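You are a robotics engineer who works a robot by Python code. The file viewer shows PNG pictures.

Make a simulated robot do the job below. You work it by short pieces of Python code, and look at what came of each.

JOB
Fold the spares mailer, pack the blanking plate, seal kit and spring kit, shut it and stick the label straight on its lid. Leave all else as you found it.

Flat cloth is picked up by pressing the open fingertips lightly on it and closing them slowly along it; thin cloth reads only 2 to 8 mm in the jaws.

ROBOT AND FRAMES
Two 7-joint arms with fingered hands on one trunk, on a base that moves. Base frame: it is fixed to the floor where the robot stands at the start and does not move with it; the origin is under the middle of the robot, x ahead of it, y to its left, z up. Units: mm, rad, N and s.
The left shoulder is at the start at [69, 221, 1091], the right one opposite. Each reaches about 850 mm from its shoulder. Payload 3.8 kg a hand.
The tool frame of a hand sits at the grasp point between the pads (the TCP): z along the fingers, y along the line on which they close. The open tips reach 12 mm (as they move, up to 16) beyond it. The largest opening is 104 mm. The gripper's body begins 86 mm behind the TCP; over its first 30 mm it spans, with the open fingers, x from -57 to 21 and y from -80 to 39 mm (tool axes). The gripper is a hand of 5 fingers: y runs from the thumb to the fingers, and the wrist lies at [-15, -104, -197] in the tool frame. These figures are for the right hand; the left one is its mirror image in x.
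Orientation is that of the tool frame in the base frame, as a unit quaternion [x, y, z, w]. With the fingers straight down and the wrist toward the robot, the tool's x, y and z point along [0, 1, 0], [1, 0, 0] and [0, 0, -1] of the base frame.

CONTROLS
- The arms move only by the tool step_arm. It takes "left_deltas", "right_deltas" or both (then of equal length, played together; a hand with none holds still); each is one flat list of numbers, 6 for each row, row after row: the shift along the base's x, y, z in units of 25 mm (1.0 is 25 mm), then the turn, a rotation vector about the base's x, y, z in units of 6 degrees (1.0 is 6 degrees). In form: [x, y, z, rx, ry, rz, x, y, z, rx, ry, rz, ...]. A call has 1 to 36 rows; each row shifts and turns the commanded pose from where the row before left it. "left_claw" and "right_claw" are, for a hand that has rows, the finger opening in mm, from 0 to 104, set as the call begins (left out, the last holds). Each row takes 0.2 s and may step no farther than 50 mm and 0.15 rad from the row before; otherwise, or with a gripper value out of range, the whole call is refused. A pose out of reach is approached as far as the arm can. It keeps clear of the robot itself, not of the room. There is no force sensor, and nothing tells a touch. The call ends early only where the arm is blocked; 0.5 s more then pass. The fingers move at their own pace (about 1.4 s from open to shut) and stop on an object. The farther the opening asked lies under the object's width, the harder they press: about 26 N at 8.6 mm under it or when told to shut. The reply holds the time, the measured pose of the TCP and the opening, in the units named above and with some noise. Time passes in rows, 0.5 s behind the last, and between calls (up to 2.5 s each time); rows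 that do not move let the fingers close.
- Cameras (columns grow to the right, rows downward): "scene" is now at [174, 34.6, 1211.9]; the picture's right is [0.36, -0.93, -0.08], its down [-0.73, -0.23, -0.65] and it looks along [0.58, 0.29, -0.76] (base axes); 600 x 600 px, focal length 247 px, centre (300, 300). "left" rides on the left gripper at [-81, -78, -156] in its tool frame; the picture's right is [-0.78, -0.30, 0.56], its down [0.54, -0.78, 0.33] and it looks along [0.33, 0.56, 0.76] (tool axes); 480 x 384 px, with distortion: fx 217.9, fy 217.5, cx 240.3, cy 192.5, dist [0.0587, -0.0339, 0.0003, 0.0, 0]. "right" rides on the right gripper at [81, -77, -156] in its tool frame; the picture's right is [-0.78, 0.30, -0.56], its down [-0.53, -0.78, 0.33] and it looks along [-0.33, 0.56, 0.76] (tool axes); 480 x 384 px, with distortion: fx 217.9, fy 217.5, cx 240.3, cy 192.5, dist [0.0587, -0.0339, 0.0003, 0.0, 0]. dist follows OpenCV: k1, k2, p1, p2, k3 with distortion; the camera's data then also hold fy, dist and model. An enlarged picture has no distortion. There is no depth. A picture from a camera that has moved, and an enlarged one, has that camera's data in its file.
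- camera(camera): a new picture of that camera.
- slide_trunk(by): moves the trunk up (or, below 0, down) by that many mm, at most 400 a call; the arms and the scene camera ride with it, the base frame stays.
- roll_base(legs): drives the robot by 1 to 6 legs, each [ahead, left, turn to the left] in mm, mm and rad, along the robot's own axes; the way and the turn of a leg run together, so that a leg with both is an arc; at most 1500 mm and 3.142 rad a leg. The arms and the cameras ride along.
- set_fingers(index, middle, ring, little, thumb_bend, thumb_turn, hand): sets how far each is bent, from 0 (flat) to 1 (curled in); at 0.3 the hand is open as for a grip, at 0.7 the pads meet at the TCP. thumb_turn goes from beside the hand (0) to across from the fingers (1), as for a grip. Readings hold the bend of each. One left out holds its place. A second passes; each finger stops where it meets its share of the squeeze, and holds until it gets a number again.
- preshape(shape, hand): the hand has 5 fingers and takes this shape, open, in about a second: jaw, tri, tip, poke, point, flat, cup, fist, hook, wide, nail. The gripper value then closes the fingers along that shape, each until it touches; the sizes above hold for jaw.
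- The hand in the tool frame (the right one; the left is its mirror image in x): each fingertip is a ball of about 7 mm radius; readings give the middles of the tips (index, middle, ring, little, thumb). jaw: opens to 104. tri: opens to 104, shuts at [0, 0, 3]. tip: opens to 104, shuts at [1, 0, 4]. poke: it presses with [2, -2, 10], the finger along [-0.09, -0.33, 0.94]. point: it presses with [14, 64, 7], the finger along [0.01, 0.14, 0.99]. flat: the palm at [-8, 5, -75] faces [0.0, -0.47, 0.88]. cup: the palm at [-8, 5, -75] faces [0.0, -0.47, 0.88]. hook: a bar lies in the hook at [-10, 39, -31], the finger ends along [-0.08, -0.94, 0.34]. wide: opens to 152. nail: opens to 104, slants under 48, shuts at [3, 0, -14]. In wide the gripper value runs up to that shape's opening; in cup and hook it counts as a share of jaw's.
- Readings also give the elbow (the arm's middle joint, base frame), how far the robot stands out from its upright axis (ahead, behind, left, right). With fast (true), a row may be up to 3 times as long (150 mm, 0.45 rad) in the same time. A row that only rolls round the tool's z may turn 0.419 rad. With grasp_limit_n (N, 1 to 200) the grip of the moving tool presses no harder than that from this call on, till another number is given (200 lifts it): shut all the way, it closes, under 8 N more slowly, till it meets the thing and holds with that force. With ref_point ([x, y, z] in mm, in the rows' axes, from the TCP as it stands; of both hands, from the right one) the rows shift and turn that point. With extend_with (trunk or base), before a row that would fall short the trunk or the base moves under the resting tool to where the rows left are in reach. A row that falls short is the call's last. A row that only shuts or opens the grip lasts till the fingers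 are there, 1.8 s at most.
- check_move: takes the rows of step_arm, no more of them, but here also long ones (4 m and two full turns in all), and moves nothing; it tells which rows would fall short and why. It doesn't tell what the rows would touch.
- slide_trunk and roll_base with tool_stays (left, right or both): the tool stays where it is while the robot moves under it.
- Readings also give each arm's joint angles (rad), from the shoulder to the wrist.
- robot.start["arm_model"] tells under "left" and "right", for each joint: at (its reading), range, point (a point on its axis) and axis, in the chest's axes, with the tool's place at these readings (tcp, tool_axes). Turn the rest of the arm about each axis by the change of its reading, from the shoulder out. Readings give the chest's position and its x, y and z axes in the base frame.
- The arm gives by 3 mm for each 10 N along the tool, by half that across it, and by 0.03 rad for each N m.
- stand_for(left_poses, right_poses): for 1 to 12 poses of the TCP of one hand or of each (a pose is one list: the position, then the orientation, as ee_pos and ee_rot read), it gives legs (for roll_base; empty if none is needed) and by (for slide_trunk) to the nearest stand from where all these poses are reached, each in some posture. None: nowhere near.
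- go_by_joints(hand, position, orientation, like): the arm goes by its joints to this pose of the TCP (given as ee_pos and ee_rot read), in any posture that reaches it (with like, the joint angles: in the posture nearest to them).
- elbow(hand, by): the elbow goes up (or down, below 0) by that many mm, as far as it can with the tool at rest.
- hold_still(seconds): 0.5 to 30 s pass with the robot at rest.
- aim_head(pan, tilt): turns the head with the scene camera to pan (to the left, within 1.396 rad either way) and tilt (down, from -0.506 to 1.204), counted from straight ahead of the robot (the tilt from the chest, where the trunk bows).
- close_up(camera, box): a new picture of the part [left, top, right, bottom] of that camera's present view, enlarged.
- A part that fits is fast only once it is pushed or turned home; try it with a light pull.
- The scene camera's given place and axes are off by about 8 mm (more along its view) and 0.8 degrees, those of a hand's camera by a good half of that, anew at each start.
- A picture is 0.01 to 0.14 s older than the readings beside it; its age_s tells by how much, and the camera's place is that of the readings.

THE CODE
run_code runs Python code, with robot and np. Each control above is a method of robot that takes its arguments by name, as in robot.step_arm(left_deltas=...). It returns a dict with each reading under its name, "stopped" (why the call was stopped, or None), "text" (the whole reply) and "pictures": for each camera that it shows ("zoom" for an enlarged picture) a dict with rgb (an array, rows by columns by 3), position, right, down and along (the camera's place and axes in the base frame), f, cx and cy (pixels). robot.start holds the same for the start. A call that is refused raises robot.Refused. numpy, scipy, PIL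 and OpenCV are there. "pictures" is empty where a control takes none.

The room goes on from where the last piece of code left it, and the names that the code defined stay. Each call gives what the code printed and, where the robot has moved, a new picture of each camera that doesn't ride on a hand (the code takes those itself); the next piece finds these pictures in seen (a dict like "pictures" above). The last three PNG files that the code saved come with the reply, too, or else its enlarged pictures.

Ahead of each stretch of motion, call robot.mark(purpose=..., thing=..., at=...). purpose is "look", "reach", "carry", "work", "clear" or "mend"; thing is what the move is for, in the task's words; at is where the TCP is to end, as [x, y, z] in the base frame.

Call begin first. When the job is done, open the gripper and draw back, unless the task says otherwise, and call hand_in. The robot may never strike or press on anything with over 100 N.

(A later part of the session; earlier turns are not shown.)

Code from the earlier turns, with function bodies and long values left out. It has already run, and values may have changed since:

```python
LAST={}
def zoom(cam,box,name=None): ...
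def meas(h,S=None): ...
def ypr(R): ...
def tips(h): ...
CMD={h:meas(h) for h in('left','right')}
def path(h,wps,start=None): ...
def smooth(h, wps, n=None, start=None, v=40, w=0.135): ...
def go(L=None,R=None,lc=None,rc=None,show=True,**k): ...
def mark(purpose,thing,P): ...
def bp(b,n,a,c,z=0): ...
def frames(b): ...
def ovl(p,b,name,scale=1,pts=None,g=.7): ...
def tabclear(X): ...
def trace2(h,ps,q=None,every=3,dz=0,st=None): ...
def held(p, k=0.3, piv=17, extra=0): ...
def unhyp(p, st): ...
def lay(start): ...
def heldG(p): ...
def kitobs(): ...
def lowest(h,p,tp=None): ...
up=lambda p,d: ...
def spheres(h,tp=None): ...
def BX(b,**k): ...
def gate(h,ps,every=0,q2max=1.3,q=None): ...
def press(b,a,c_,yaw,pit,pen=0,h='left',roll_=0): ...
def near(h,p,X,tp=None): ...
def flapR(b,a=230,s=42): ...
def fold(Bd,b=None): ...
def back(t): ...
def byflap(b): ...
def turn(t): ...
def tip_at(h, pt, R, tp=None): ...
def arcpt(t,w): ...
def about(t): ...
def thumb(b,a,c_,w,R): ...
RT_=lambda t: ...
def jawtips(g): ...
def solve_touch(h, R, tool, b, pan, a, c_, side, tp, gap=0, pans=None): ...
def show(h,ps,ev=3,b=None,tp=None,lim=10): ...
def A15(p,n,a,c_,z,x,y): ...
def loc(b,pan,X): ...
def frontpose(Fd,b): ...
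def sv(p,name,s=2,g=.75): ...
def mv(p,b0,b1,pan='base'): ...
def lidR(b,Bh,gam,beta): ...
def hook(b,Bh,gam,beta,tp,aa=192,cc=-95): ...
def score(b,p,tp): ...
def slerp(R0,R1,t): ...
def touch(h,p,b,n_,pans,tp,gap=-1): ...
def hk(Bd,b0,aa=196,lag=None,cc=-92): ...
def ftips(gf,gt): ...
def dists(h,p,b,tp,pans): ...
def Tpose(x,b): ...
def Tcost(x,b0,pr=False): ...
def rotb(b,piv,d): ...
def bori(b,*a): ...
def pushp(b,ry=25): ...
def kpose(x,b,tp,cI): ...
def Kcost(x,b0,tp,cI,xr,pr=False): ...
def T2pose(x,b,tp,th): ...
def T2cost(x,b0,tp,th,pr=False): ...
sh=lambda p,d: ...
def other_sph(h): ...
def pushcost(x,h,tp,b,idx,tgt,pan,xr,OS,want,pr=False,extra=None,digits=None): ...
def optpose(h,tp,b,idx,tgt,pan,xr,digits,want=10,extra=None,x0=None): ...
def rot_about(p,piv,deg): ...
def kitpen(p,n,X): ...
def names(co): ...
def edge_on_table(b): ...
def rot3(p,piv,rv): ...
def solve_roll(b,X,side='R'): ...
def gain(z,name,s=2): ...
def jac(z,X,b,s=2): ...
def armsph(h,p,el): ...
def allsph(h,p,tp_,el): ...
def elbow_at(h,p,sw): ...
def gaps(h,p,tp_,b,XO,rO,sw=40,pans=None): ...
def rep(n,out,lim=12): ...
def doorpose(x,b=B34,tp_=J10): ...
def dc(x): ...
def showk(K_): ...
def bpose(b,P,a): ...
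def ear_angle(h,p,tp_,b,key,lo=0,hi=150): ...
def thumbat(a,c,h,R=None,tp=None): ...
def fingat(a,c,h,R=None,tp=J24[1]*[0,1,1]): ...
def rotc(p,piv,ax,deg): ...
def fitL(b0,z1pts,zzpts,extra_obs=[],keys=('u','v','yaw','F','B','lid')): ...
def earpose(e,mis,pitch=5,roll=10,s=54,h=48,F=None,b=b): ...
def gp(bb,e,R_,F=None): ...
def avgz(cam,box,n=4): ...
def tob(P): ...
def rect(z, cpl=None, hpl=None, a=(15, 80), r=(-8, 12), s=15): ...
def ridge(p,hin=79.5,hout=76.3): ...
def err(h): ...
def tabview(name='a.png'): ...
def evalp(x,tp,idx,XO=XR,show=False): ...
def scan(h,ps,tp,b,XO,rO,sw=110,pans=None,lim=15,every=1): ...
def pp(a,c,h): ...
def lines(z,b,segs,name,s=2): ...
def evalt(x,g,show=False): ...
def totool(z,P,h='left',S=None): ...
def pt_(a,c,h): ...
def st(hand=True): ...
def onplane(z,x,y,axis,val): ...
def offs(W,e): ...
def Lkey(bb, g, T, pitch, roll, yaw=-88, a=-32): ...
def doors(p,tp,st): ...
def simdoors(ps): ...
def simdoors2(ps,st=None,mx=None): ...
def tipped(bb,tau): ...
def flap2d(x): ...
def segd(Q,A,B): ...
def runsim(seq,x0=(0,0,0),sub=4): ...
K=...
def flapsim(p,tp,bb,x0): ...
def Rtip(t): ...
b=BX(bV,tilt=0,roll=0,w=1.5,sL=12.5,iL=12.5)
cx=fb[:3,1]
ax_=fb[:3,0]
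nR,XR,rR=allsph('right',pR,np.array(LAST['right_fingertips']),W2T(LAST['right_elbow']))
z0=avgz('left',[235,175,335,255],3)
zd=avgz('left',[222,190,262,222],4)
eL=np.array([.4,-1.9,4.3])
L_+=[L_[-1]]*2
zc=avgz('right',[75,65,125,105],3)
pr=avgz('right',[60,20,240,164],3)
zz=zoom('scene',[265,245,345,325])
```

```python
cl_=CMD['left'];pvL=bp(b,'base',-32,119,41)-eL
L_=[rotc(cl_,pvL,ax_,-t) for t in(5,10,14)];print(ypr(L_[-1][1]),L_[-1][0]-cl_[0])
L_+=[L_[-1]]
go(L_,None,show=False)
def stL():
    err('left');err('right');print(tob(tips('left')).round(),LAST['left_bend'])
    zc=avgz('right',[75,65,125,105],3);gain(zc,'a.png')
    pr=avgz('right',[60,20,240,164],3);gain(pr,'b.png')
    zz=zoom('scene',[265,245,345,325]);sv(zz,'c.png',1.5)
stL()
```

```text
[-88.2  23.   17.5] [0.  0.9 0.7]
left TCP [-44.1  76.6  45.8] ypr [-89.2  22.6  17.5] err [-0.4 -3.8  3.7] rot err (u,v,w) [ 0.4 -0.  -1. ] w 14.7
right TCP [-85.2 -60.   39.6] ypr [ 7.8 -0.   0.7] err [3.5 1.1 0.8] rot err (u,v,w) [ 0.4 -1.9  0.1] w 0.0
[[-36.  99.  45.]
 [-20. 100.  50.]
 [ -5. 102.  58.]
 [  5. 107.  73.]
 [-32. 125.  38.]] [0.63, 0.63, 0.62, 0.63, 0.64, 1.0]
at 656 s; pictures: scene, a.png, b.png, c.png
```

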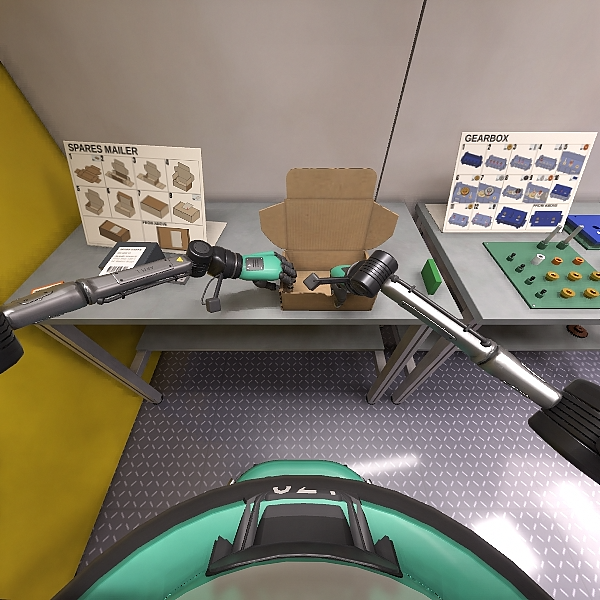

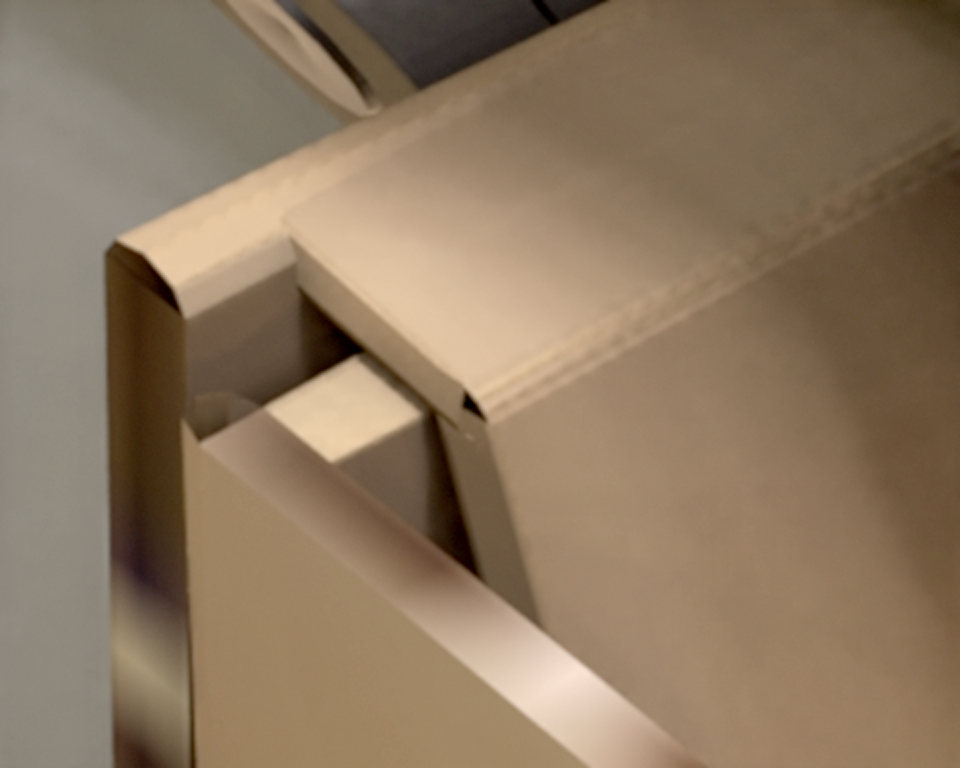

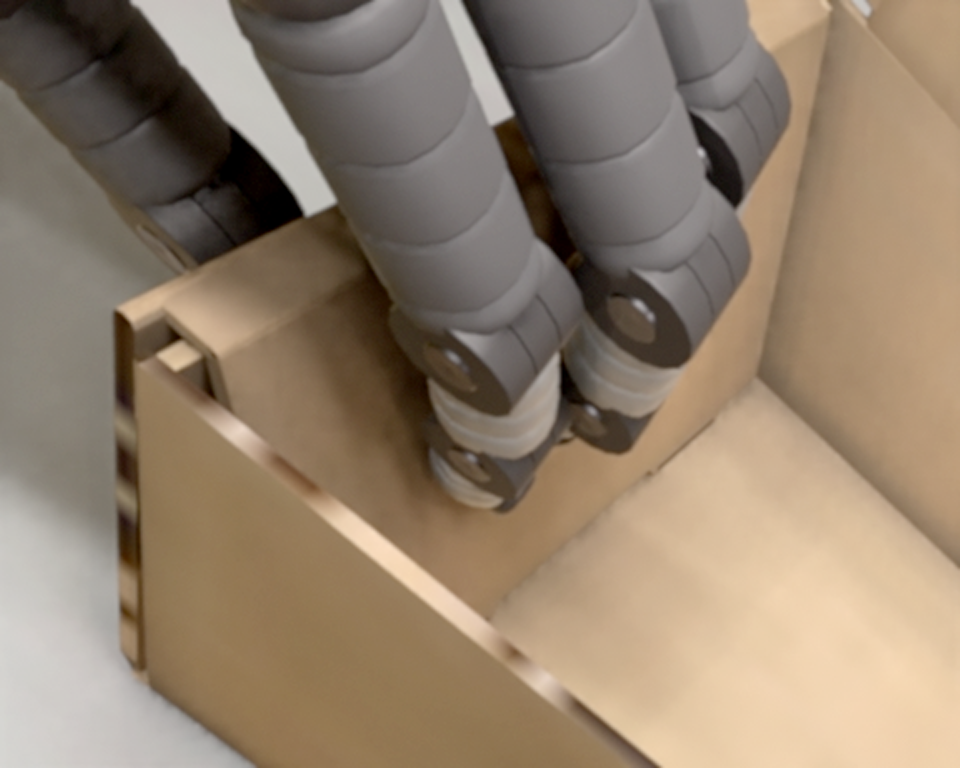

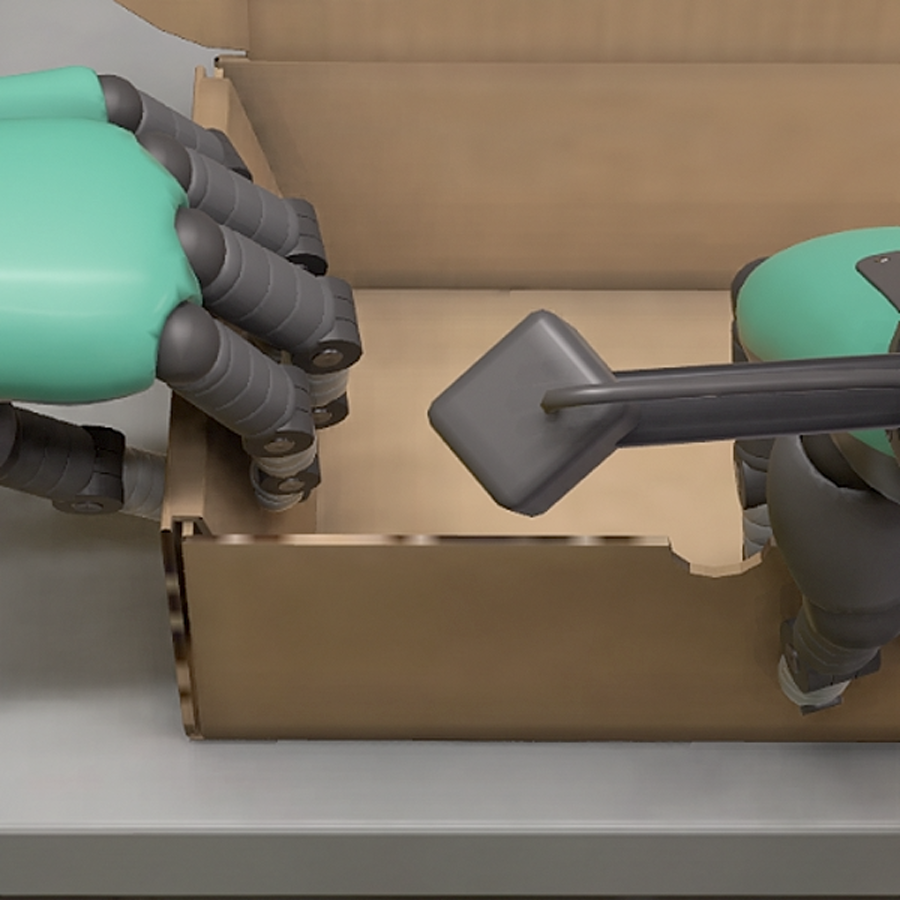

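```python
b=BX(b,v=b['v']+1.2,oL=90,sL=90,iL=76,eFL=89,eBL=89);fb=frames(b)['base'];Mi=np.linalg.inv(fb)
KA=Lkey(b,42,(129.5,19),3,6,-89,a=-41);KB=Lkey(b,13,(127.5,18.5),4,6,-89,a=-41)
for g,p,bb in((42,KA,BX(b,sL=83,iL=67)),(13,KB,BX(b,sL=80,iL=94))):
    n,out=gaps('left',p,jawtips(g),bb,XR,rR,sw=70,pans=['F','B','base','sL','oL','iL']);print(rep(n,out,14),loc(b,'base',(jawtips(g)*[-1,1,1])@p[1].T+p[0]).round())
eL=np.array([.5,-2,4.])
L_=smooth('left',offs([KA],eL),n=5)
mark('mend','mailer: left inner wall, lower grip',KA[0])
go(L_,None,lc=42,show=False)
stL()
```

```text
{'base': ('indextip', 11.9), 'sL': ('thenar', 3.2), 'oL': ('thumbtip', 1.8), 'iL': ('indextip', -1.7), 'table': ('thumbtip', 13.0)} [[-46.  72.  20.]
 [-29.  73.  22.]
 [-13.  72.  27.]
 [  0.  73.  44.]
 [-41. 130.  19.]]
{'F': ('index', 14.0), 'base': ('indextip', 10.3), 'sL': ('thenar', 11.0), 'oL': ('thumbtip', -0.2), 'iL': ('middletip', -1.6), 'table': ('thumbtip', 12.5)} [[-46.  99.  19.]
 [-29. 100.  20.]
 [-14.  99.  26.]
 [ -0.  99.  41.]
 [-41. 128.  18.]]
left TCP [-51.4  63.1  24.8] ypr [-89.3   3.6   6. ] err [ 1.8 -3.   4.2] rot err (u,v,w) [-0.6 -0.   0.1] w 46.0
right TCP [-85.  -59.5  39.5] ypr [ 7.6 -0.2  0.7] err [3.6 1.6 0.7] rot err (u,v,w) [ 0.4 -1.8 -0.1] w 0.0
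[[-44.  69.  22.]
 [-28.  70.  22.]
 [-11.  71.  28.]
 [  2.  71.  42.]
 [-40. 129.  18.]] [0.52, 0.53, 0.53, 0.54, 0.52, 1.0]
at 658 s; pictures: scene, a.png, b.png, c.png
```

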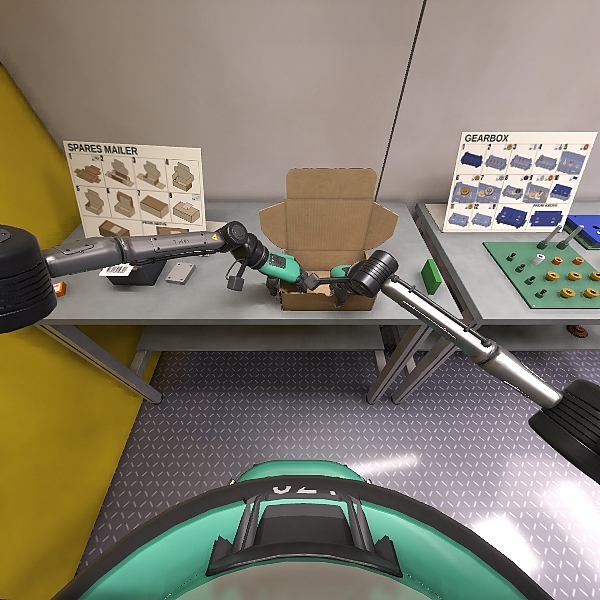

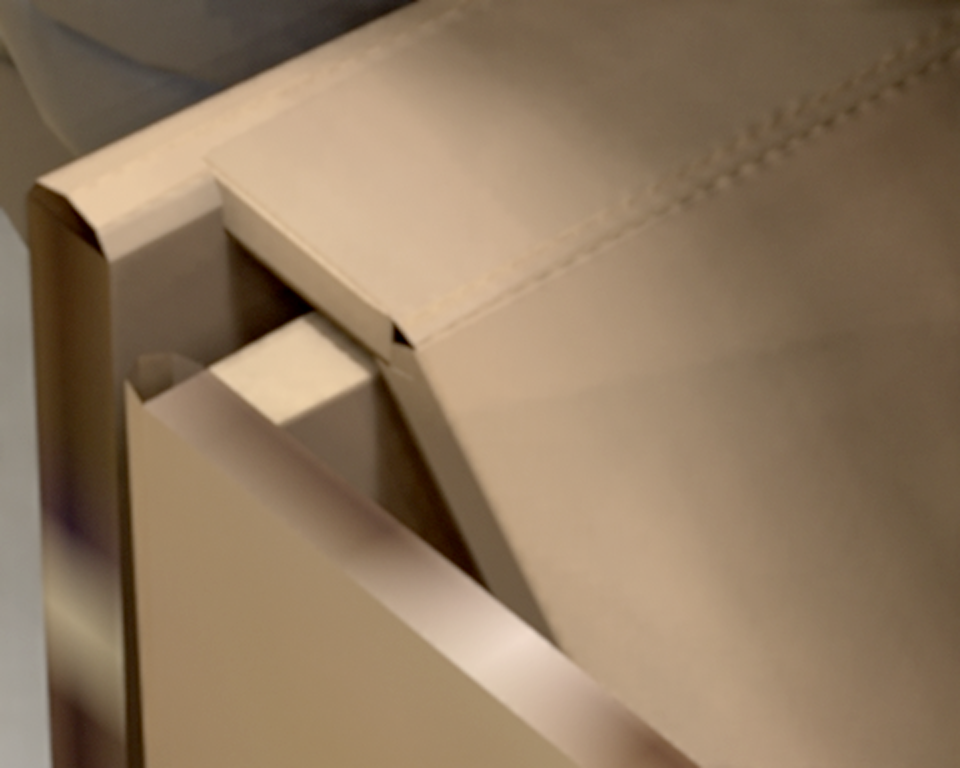

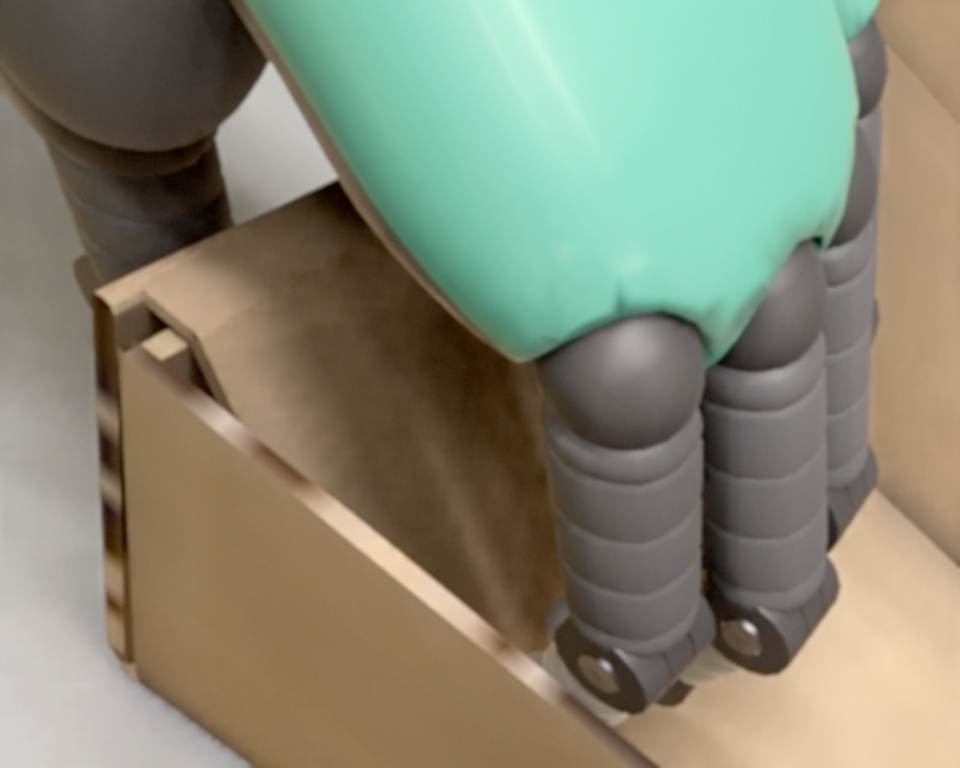

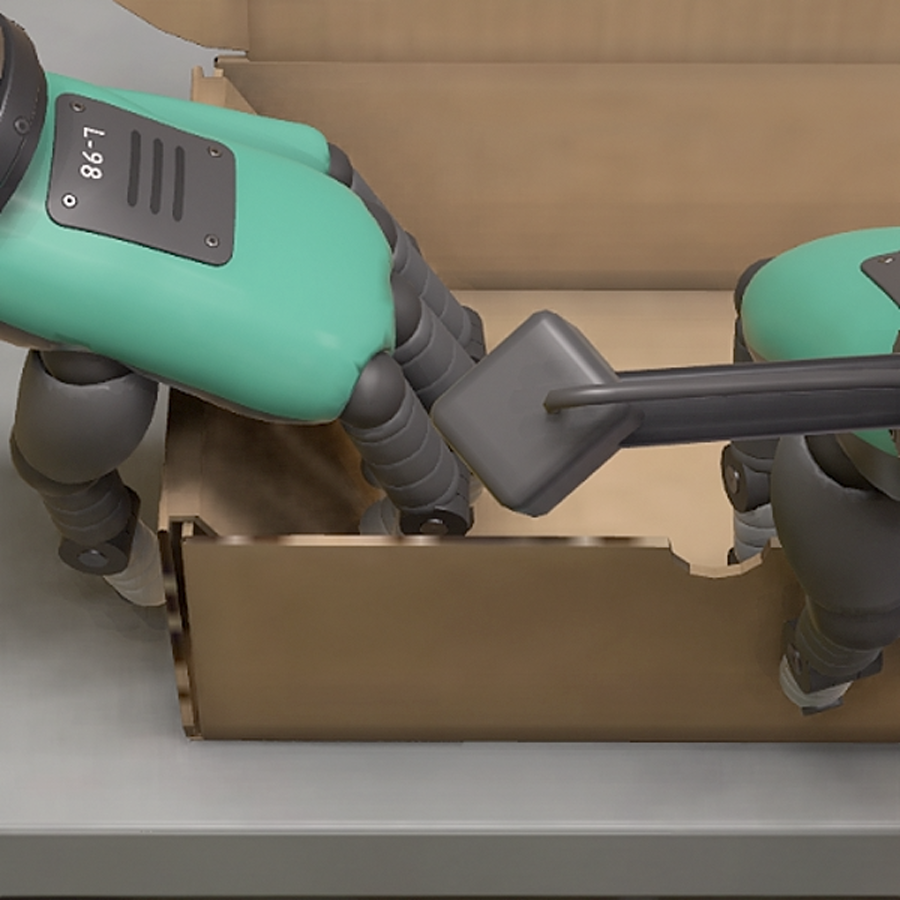

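```python
eL=np.array([1.8,-3,4.2])
KB=Lkey(b,18,(127,19),5,6,-89,a=-41);KC=Lkey(b,9,(127,19.5),12,6,-89,a=-41)
L_=path('left',[(KB[0]-eL,KB[1],2),(KC[0]-eL,KC[1],2)]);L_+=[L_[-1]]
mark('work','mailer: press the left inner wall out against the ears',KC[0])
go(L_,None,lc=0,show=False)
stL()
```

```text
left TCP [-53.3  78.2  25.5] ypr [-89.8  12.7   6. ] err [ 1.4 -3.5  3.3] rot err (u,v,w) [-0.7 -0.  -0.4] w 33.1
right TCP [-85.3 -59.6  39.4] ypr [ 7.6 -0.1  0.8] err [3.4 1.6 0.6] rot err (u,v,w) [ 0.5 -1.9 -0.1] w 0.0
[[-47.  86.  26.]
 [-30.  88.  28.]
 [-13.  90.  32.]
 [ -1.  96.  45.]
 [-42. 131.  18.]] [0.53, 0.53, 0.56, 0.59, 0.62, 1.0]
at 660 s; pictures: scene, a.png, b.png, c.png
```

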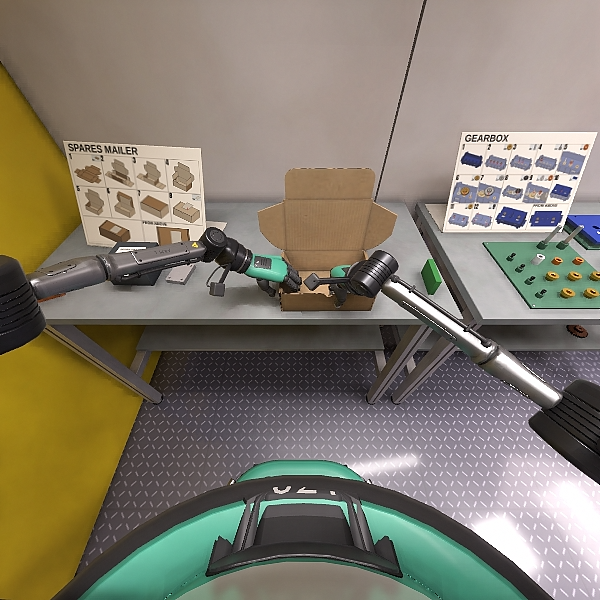

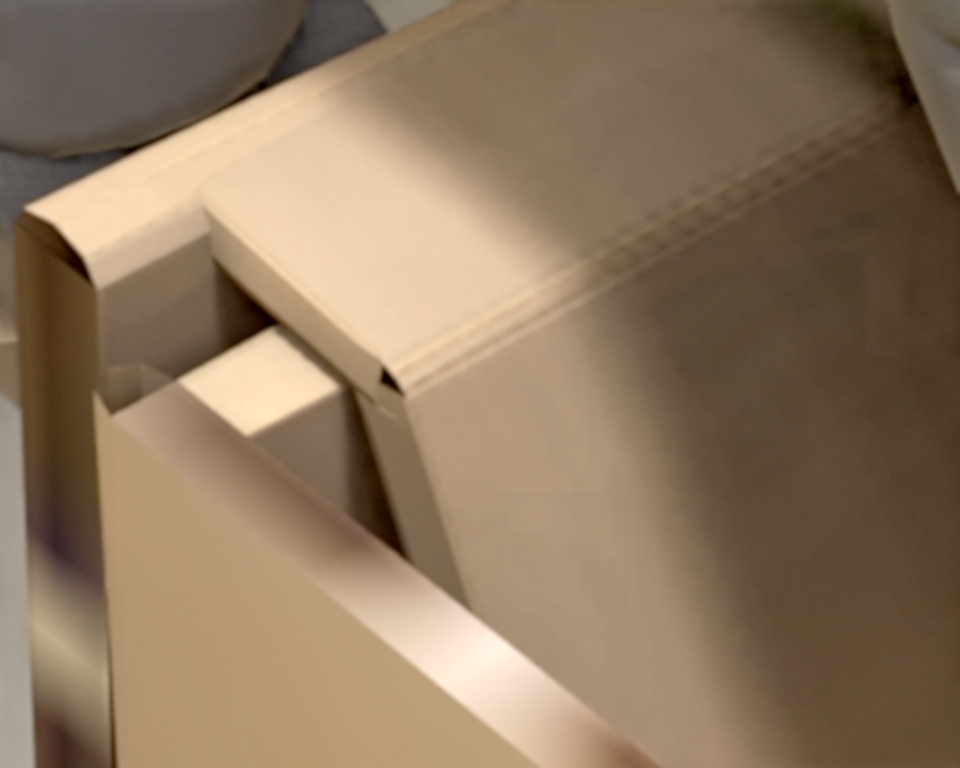

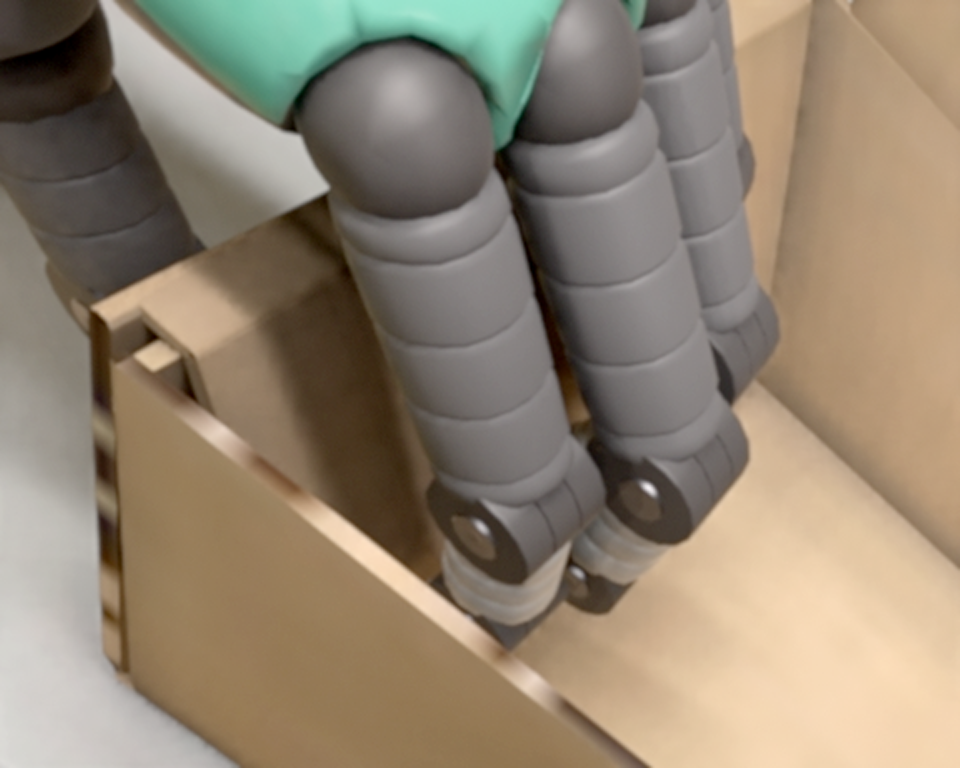

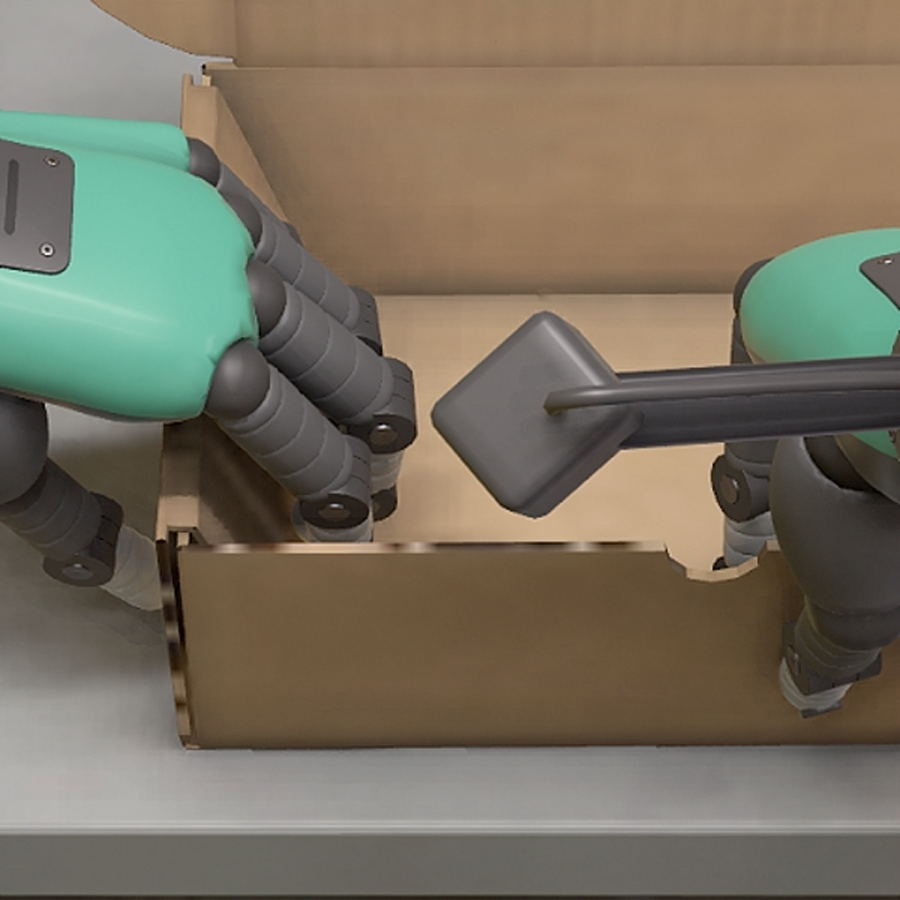

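```python
zc=avgz('right',[60,55,140,119],4);gain(zc,'a.png')
zl=avgz('left',[215,150,315,230],4);gain(zl,'b.png')
pr=avgz('right',[110,70,230,166],4);gain(pr,'c.png')
print(LAST['left_fingertips'],LAST['left_grip_width'])
```

```text
[[-6.2, 28.6, 4.1], [10.9, 27.6, 3.4], [28.3, 26.1, 0.7], [42.1, 23.8, -11.9], [-0.5, -16.9, 2.3]] 33.1
at 660 s; pictures: a.png, b.png, c.png
```

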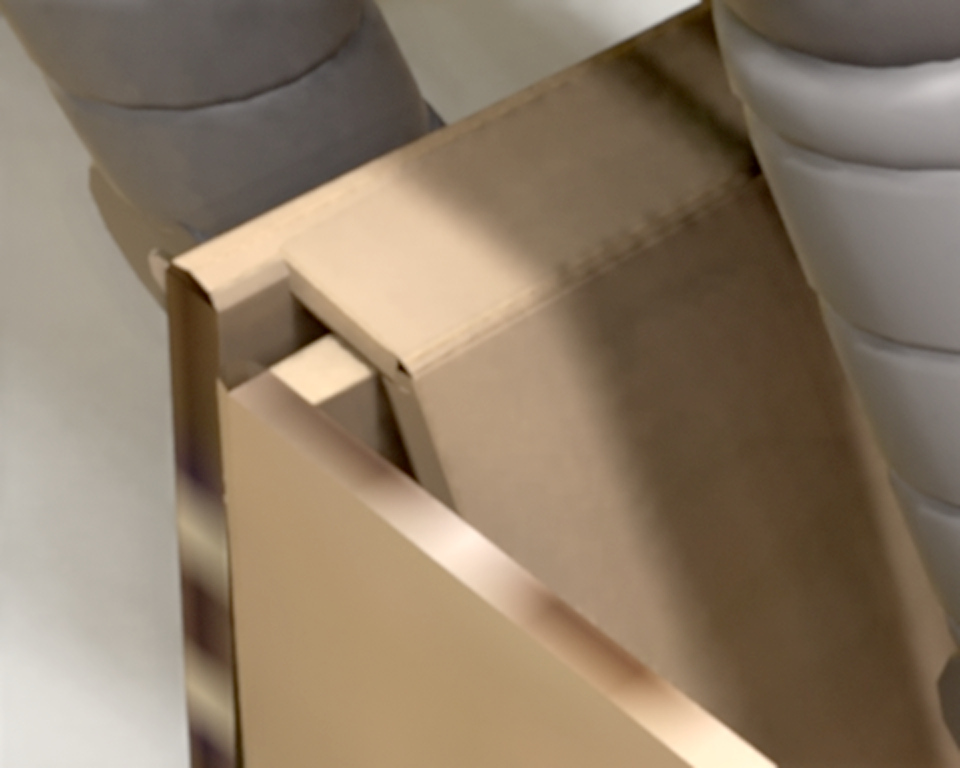

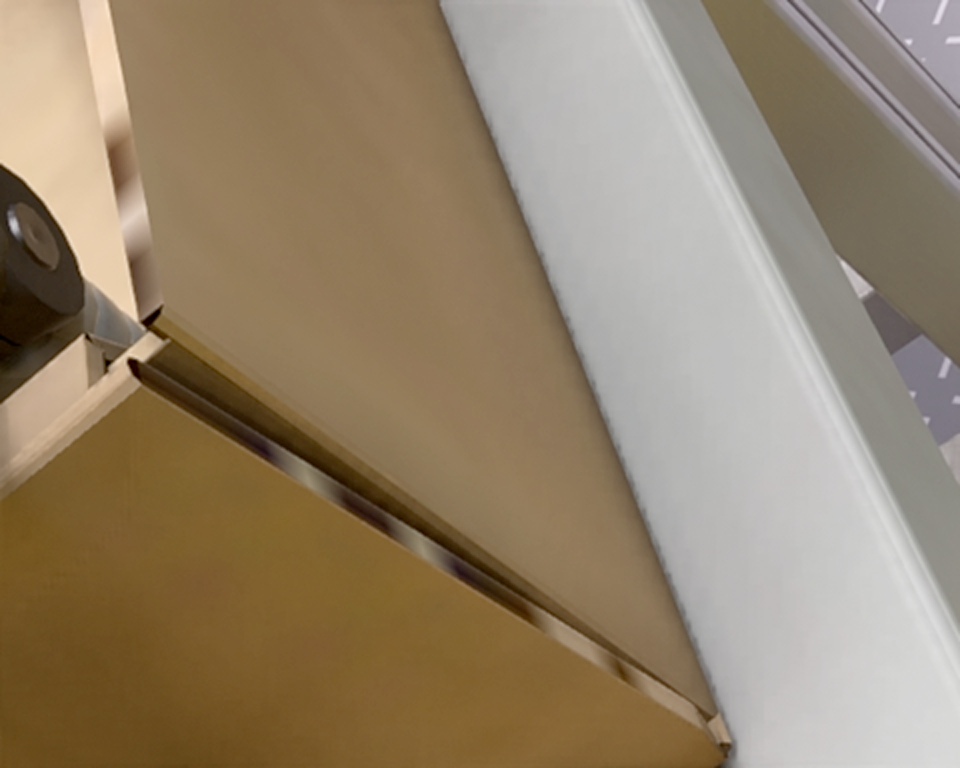

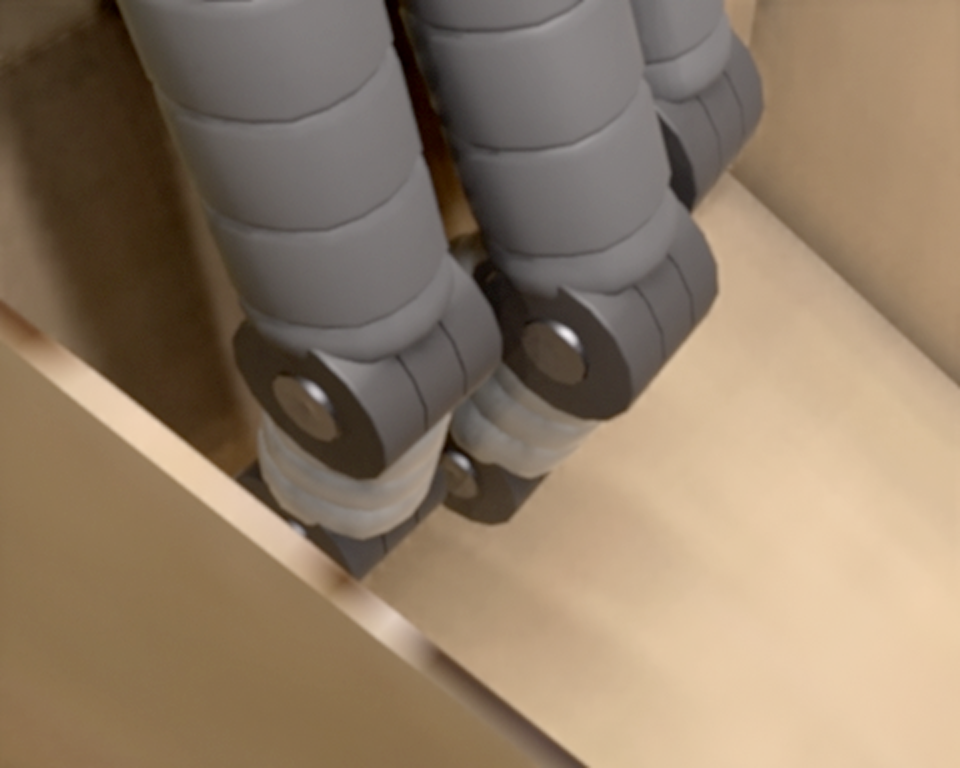

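```python
def ang(z,p,q,a0):
    P=onplane(z,p[0]/2,p[1]/2,0,a0);Q=onplane(z,q[0]/2,q[1]/2,0,a0);return P.round(1),Q.round(1),round(np.degrees(np.arctan2(Q[2]-P[2],Q[1]-P[1]))%360,1)
print('F top',ang(zc,(232,392),(690,768),-82))
print('strip',ang(zc,(290,260),(403,360),-75))
print('inner',ang(zc,(414,378),(458,512),-75))
print('outer',ang(zc,(190,768),(168,272),-79))
print('inner low edge',onplane(pr,705/2,200/2,2,3),onplane(pr,735/2,172/2,2,1.35))
```

```text
F top (array([-82. , 112.5,  77.7]), array([-82. ,  88.9,  77.2]), np.float64(181.3))
strip (array([-75. , 115.8,  78.6]), array([-75. , 110. ,  78.2]), np.float64(184.5))
inner (array([-75. , 109.4,  77.6]), array([-75. , 106.8,  71. ]), np.float64(247.9))
outer (array([-79. , 118.4,  39.4]), array([-79. , 118.3,  77.5]), np.float64(90.1))
inner low edge [63.7 87.8  3. ] [75.1 88.4  1.3]
at 660 s; pictures: none, as the robot has not moved
```

```python
zl=avgz('left',[170,170,330,298],4);gain(zl,'b.png')
zz=zoom('scene',[170,170,430,430]);ovl(zz,b,'c.png',2)
pL=meas('left');n,out=gaps('left',pL,np.array(LAST['left_fingertips'])*[-1,1,1],BX(b,v=b['v']+1.5,sL=93,iL=66),None,None,sw=70,pans=['F','B','base','sL','oL','iL'])
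for k,d in out.items(): print(k,[(n[j],round(d[j],1)) for j in np.argsort(d)[:5]])
```

```text
F [('index', np.float64(14.9)), ('index', np.float64(15.4)), ('index', np.float64(16.2)), ('index', np.float64(16.5)), ('index', np.float64(17.6))]
B [('littletip', np.float64(71.9)), ('little', np.float64(71.9)), ('little', np.float64(72.5)), ('little', np.float64(73.0)), ('little', np.float64(73.6))]
base [('thumbtip', np.float64(12.1)), ('thumb', np.float64(12.1)), ('indextip', np.float64(17.2)), ('index', np.float64(17.2)), ('middletip', np.float64(19.4))]
sL [('little', np.float64(16.8)), ('little', np.float64(17.0)), ('little', np.float64(17.1)), ('little', np.float64(17.9)), ('little', np.float64(18.1))]
oL [('thumbtip', np.float64(1.6)), ('thumb', np.float64(1.6)), ('thumb', np.float64(6.5)), ('thumb', np.float64(10.7)), ('thumb', np.float64(14.1))]
iL [('littletip', np.float64(-2.1)), ('little', np.float64(-2.1)), ('ringtip', np.float64(-1.7)), ('ring', np.float64(-1.7)), ('middletip', np.float64(-0.7))]
table [('thumbtip', np.float64(12.0)), ('thumb', np.float64(12.0)), ('thumb', np.float64(17.6)), ('indextip', np.float64(19.9)), ('index', np.float64(19.9))]
at 660 s; pictures: b.png, c.png
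```

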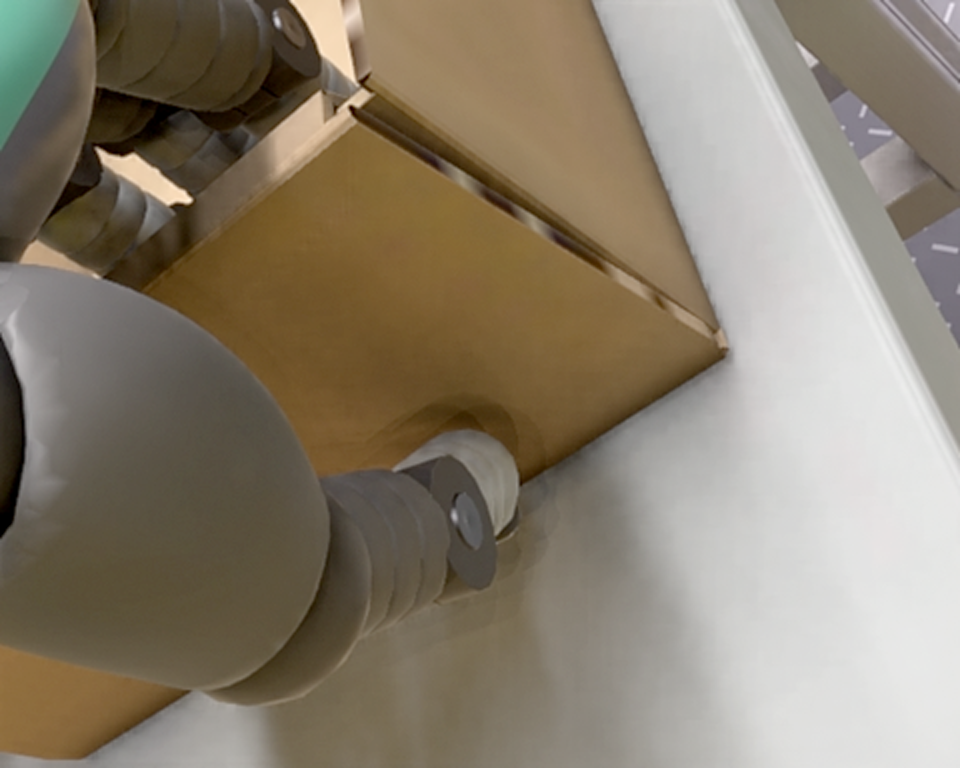

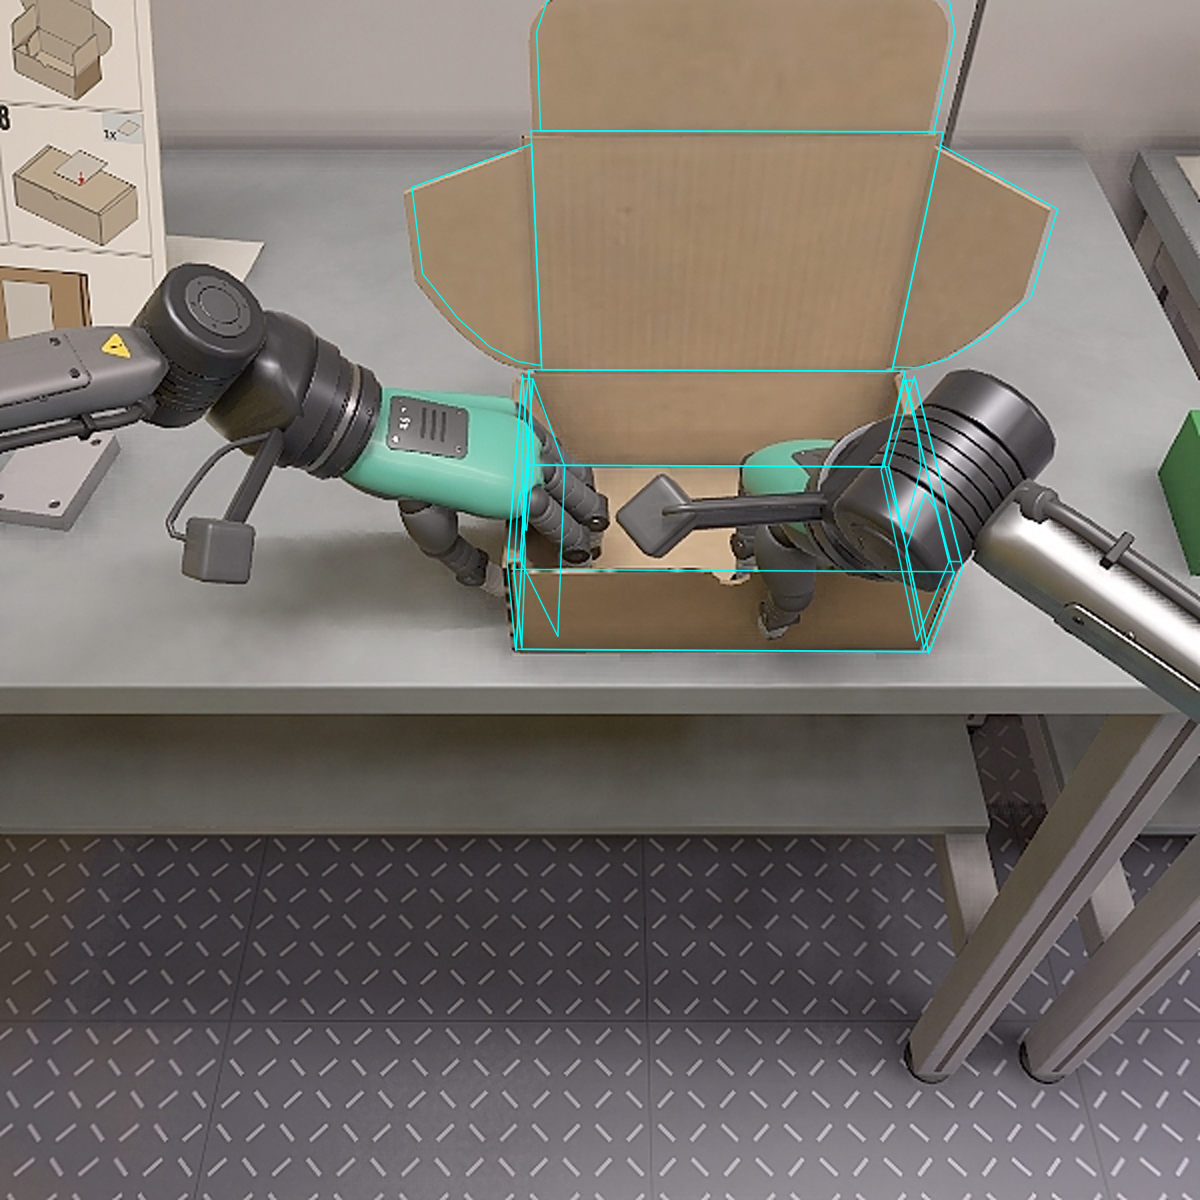

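```python
cl_=CMD['left'];pvL=bp(b,'base',-42,123,19)-eL
L_=[]
for t,dz,dc in((4,.7,1),(8,1.4,2),(12,2,3)):
    p=rotc(cl_,pvL,ax_,-t);L_.append((p[0]+[0,0,dz]+cx*dc,p[1]))
L_+=[L_[-1]]
go(L_,None,show=False)
stL();print(LAST['left_fingertips'])
```

```text
left TCP [-55.4  83.3  27.4] ypr [-90.3  23.6   5.9] err [-0.8 -2.9  1.7] rot err (u,v,w) [ 0.4 -0.1 -0.9] w 22.1
right TCP [-84.7 -58.9  37.8] ypr [ 7.8 -0.1  0.9] err [ 3.9  2.2 -1. ] rot err (u,v,w) [ 0.6 -1.8  0.1] w 0.0
[[-49.  98.  31.]
 [-33. 100.  33.]
 [-16. 101.  38.]
 [ -3. 103.  51.]
 [-43. 126.  22.]] [0.6, 0.6, 0.59, 0.58, 0.65, 1.0]
[[-5.3, 21.6, 3.6], [10.6, 20.5, 2.8], [27.4, 21.9, -0.7], [42.2, 25.6, -11.6], [0.2, -7.0, 0.9]]
at 661 s; pictures: scene, a.png, b.png, c.png
```

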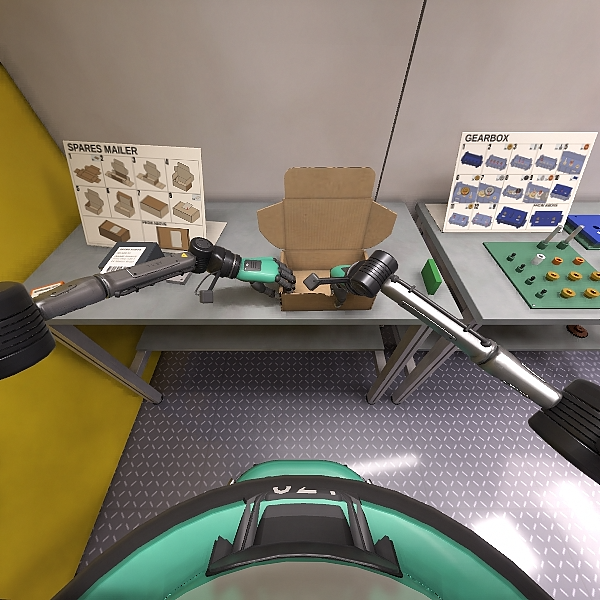

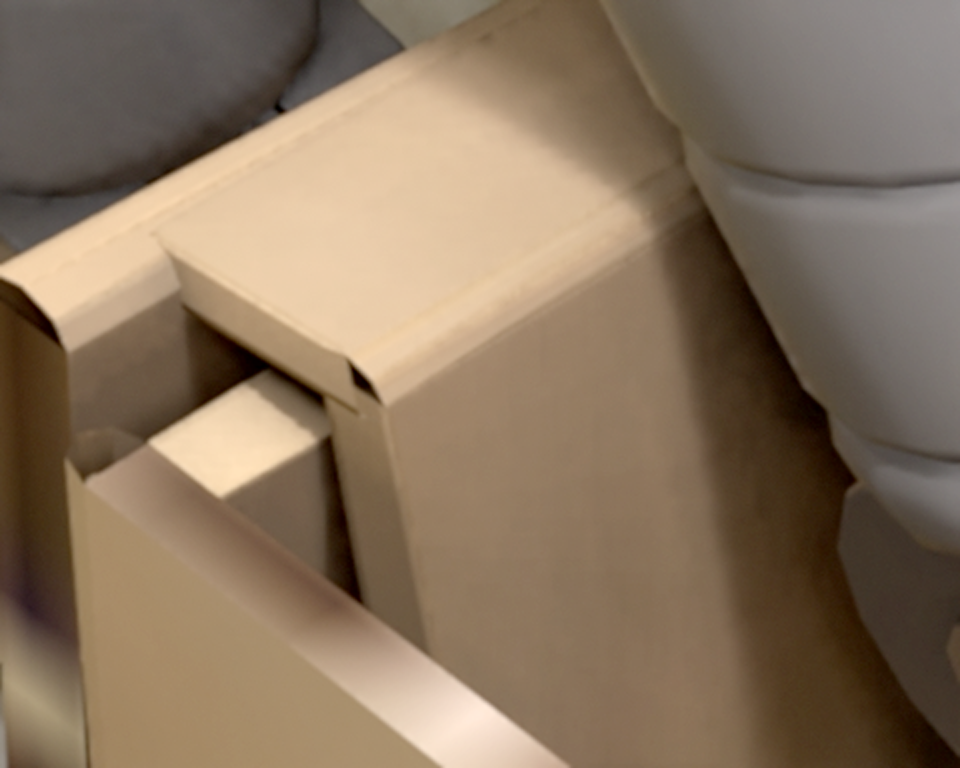

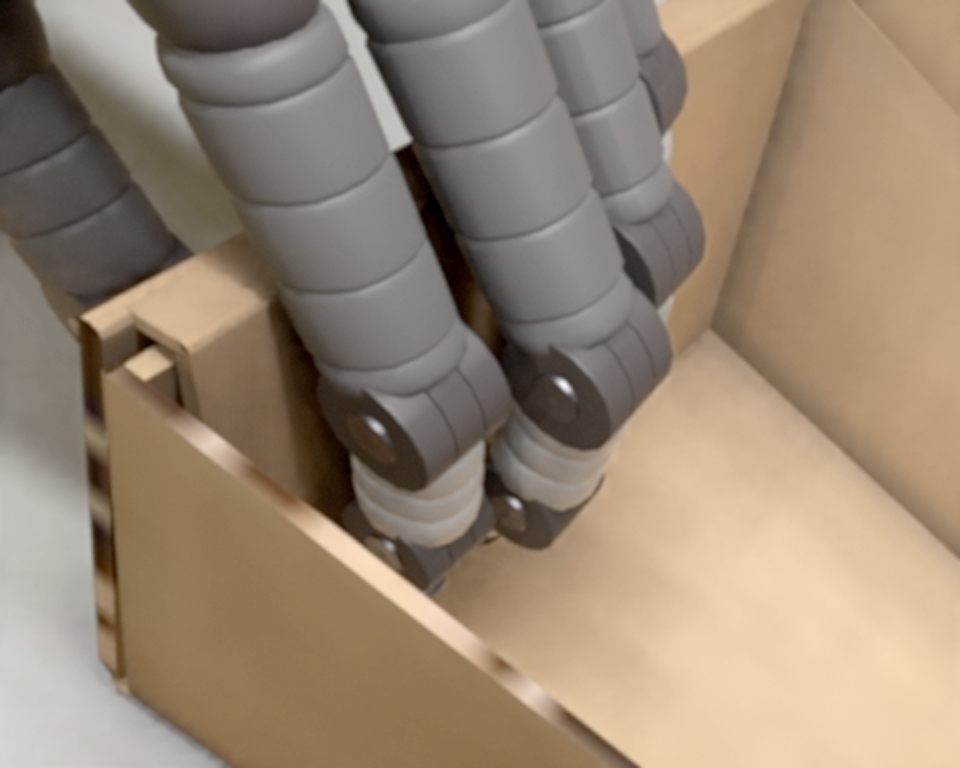

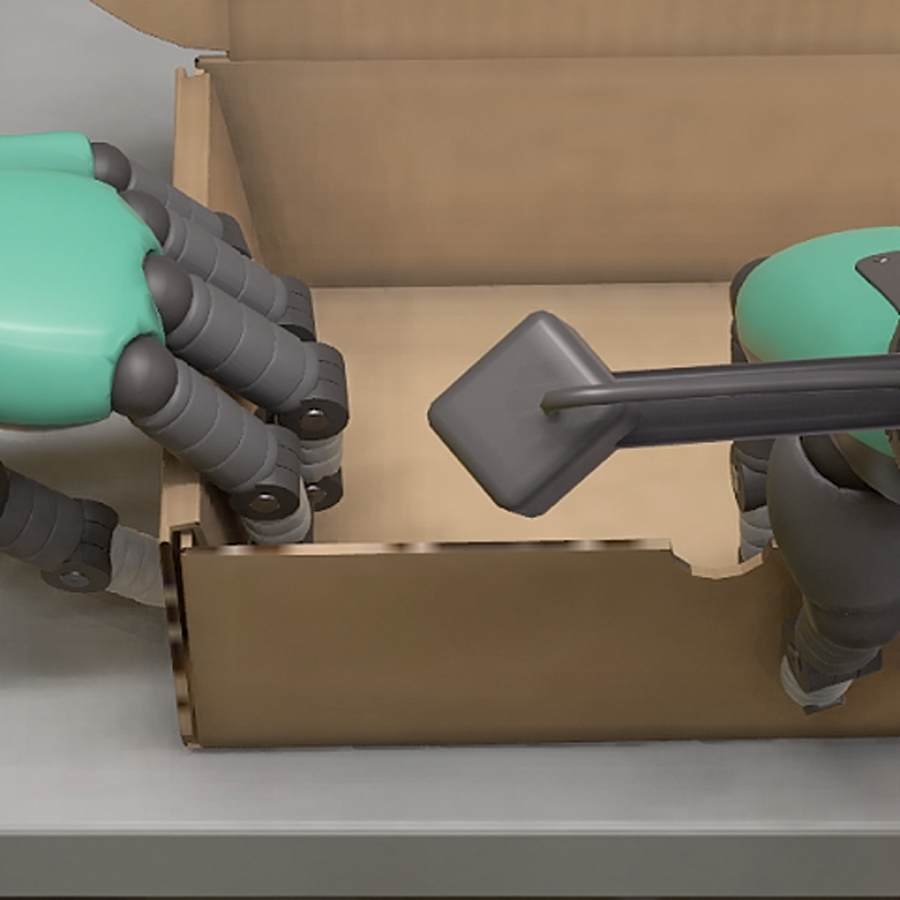

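```python
b=BX(b,v=b['v']+1.0,yaw=b['yaw']+.6);fb=frames(b)['base'];Mi=np.linalg.inv(fb);cx=fb[:3,1];ax_=fb[:3,0]
print(tob(tips('left')).round(1))
eL=np.array([.8,-2.8,3.8])
KD=Lkey(b,17,(126.5,19),2,4,-90,a=-43)
L_=smooth('left',offs([KD],eL),n=4)
go(L_,None,lc=0,grasp_limit_n=8,show=False)
stL();print(LAST['left_fingertips'])
```

```text
[[-47.5  97.9  30.8]
 [-31.7  99.8  32.5]
 [-15.4 100.4  37.9]
 [ -1.8 101.9  50.7]
 [-42.1 125.4  22.3]]
left TCP [-54.2  74.9  26.1] ypr [-89.6   2.8   4.2] err [ 2.8 -1.9  6. ] rot err (u,v,w) [-0.8 -0.2  0.2] w 19.7
right TCP [-84.6 -62.4  37.1] ypr [ 7.3 -0.1  0.4] err [ 4.1 -1.3 -1.7] rot err (u,v,w) [ 0.2 -1.8 -0.4] w 0.0
[[-46.  89.  22.]
 [-30.  90.  24.]
 [-13.  92.  28.]
 [ -0.  91.  41.]
 [-41. 121.  21.]] [0.6, 0.6, 0.61, 0.61, 0.68, 1.0]
[[-5.3, 21.6, 3.6], [10.6, 20.5, 2.8], [28.0, 19.4, -0.1], [41.9, 20.8, -12.4], [-0.5, -10.3, 3.4]]
at 663 s; pictures: scene, a.png, b.png, c.png
```

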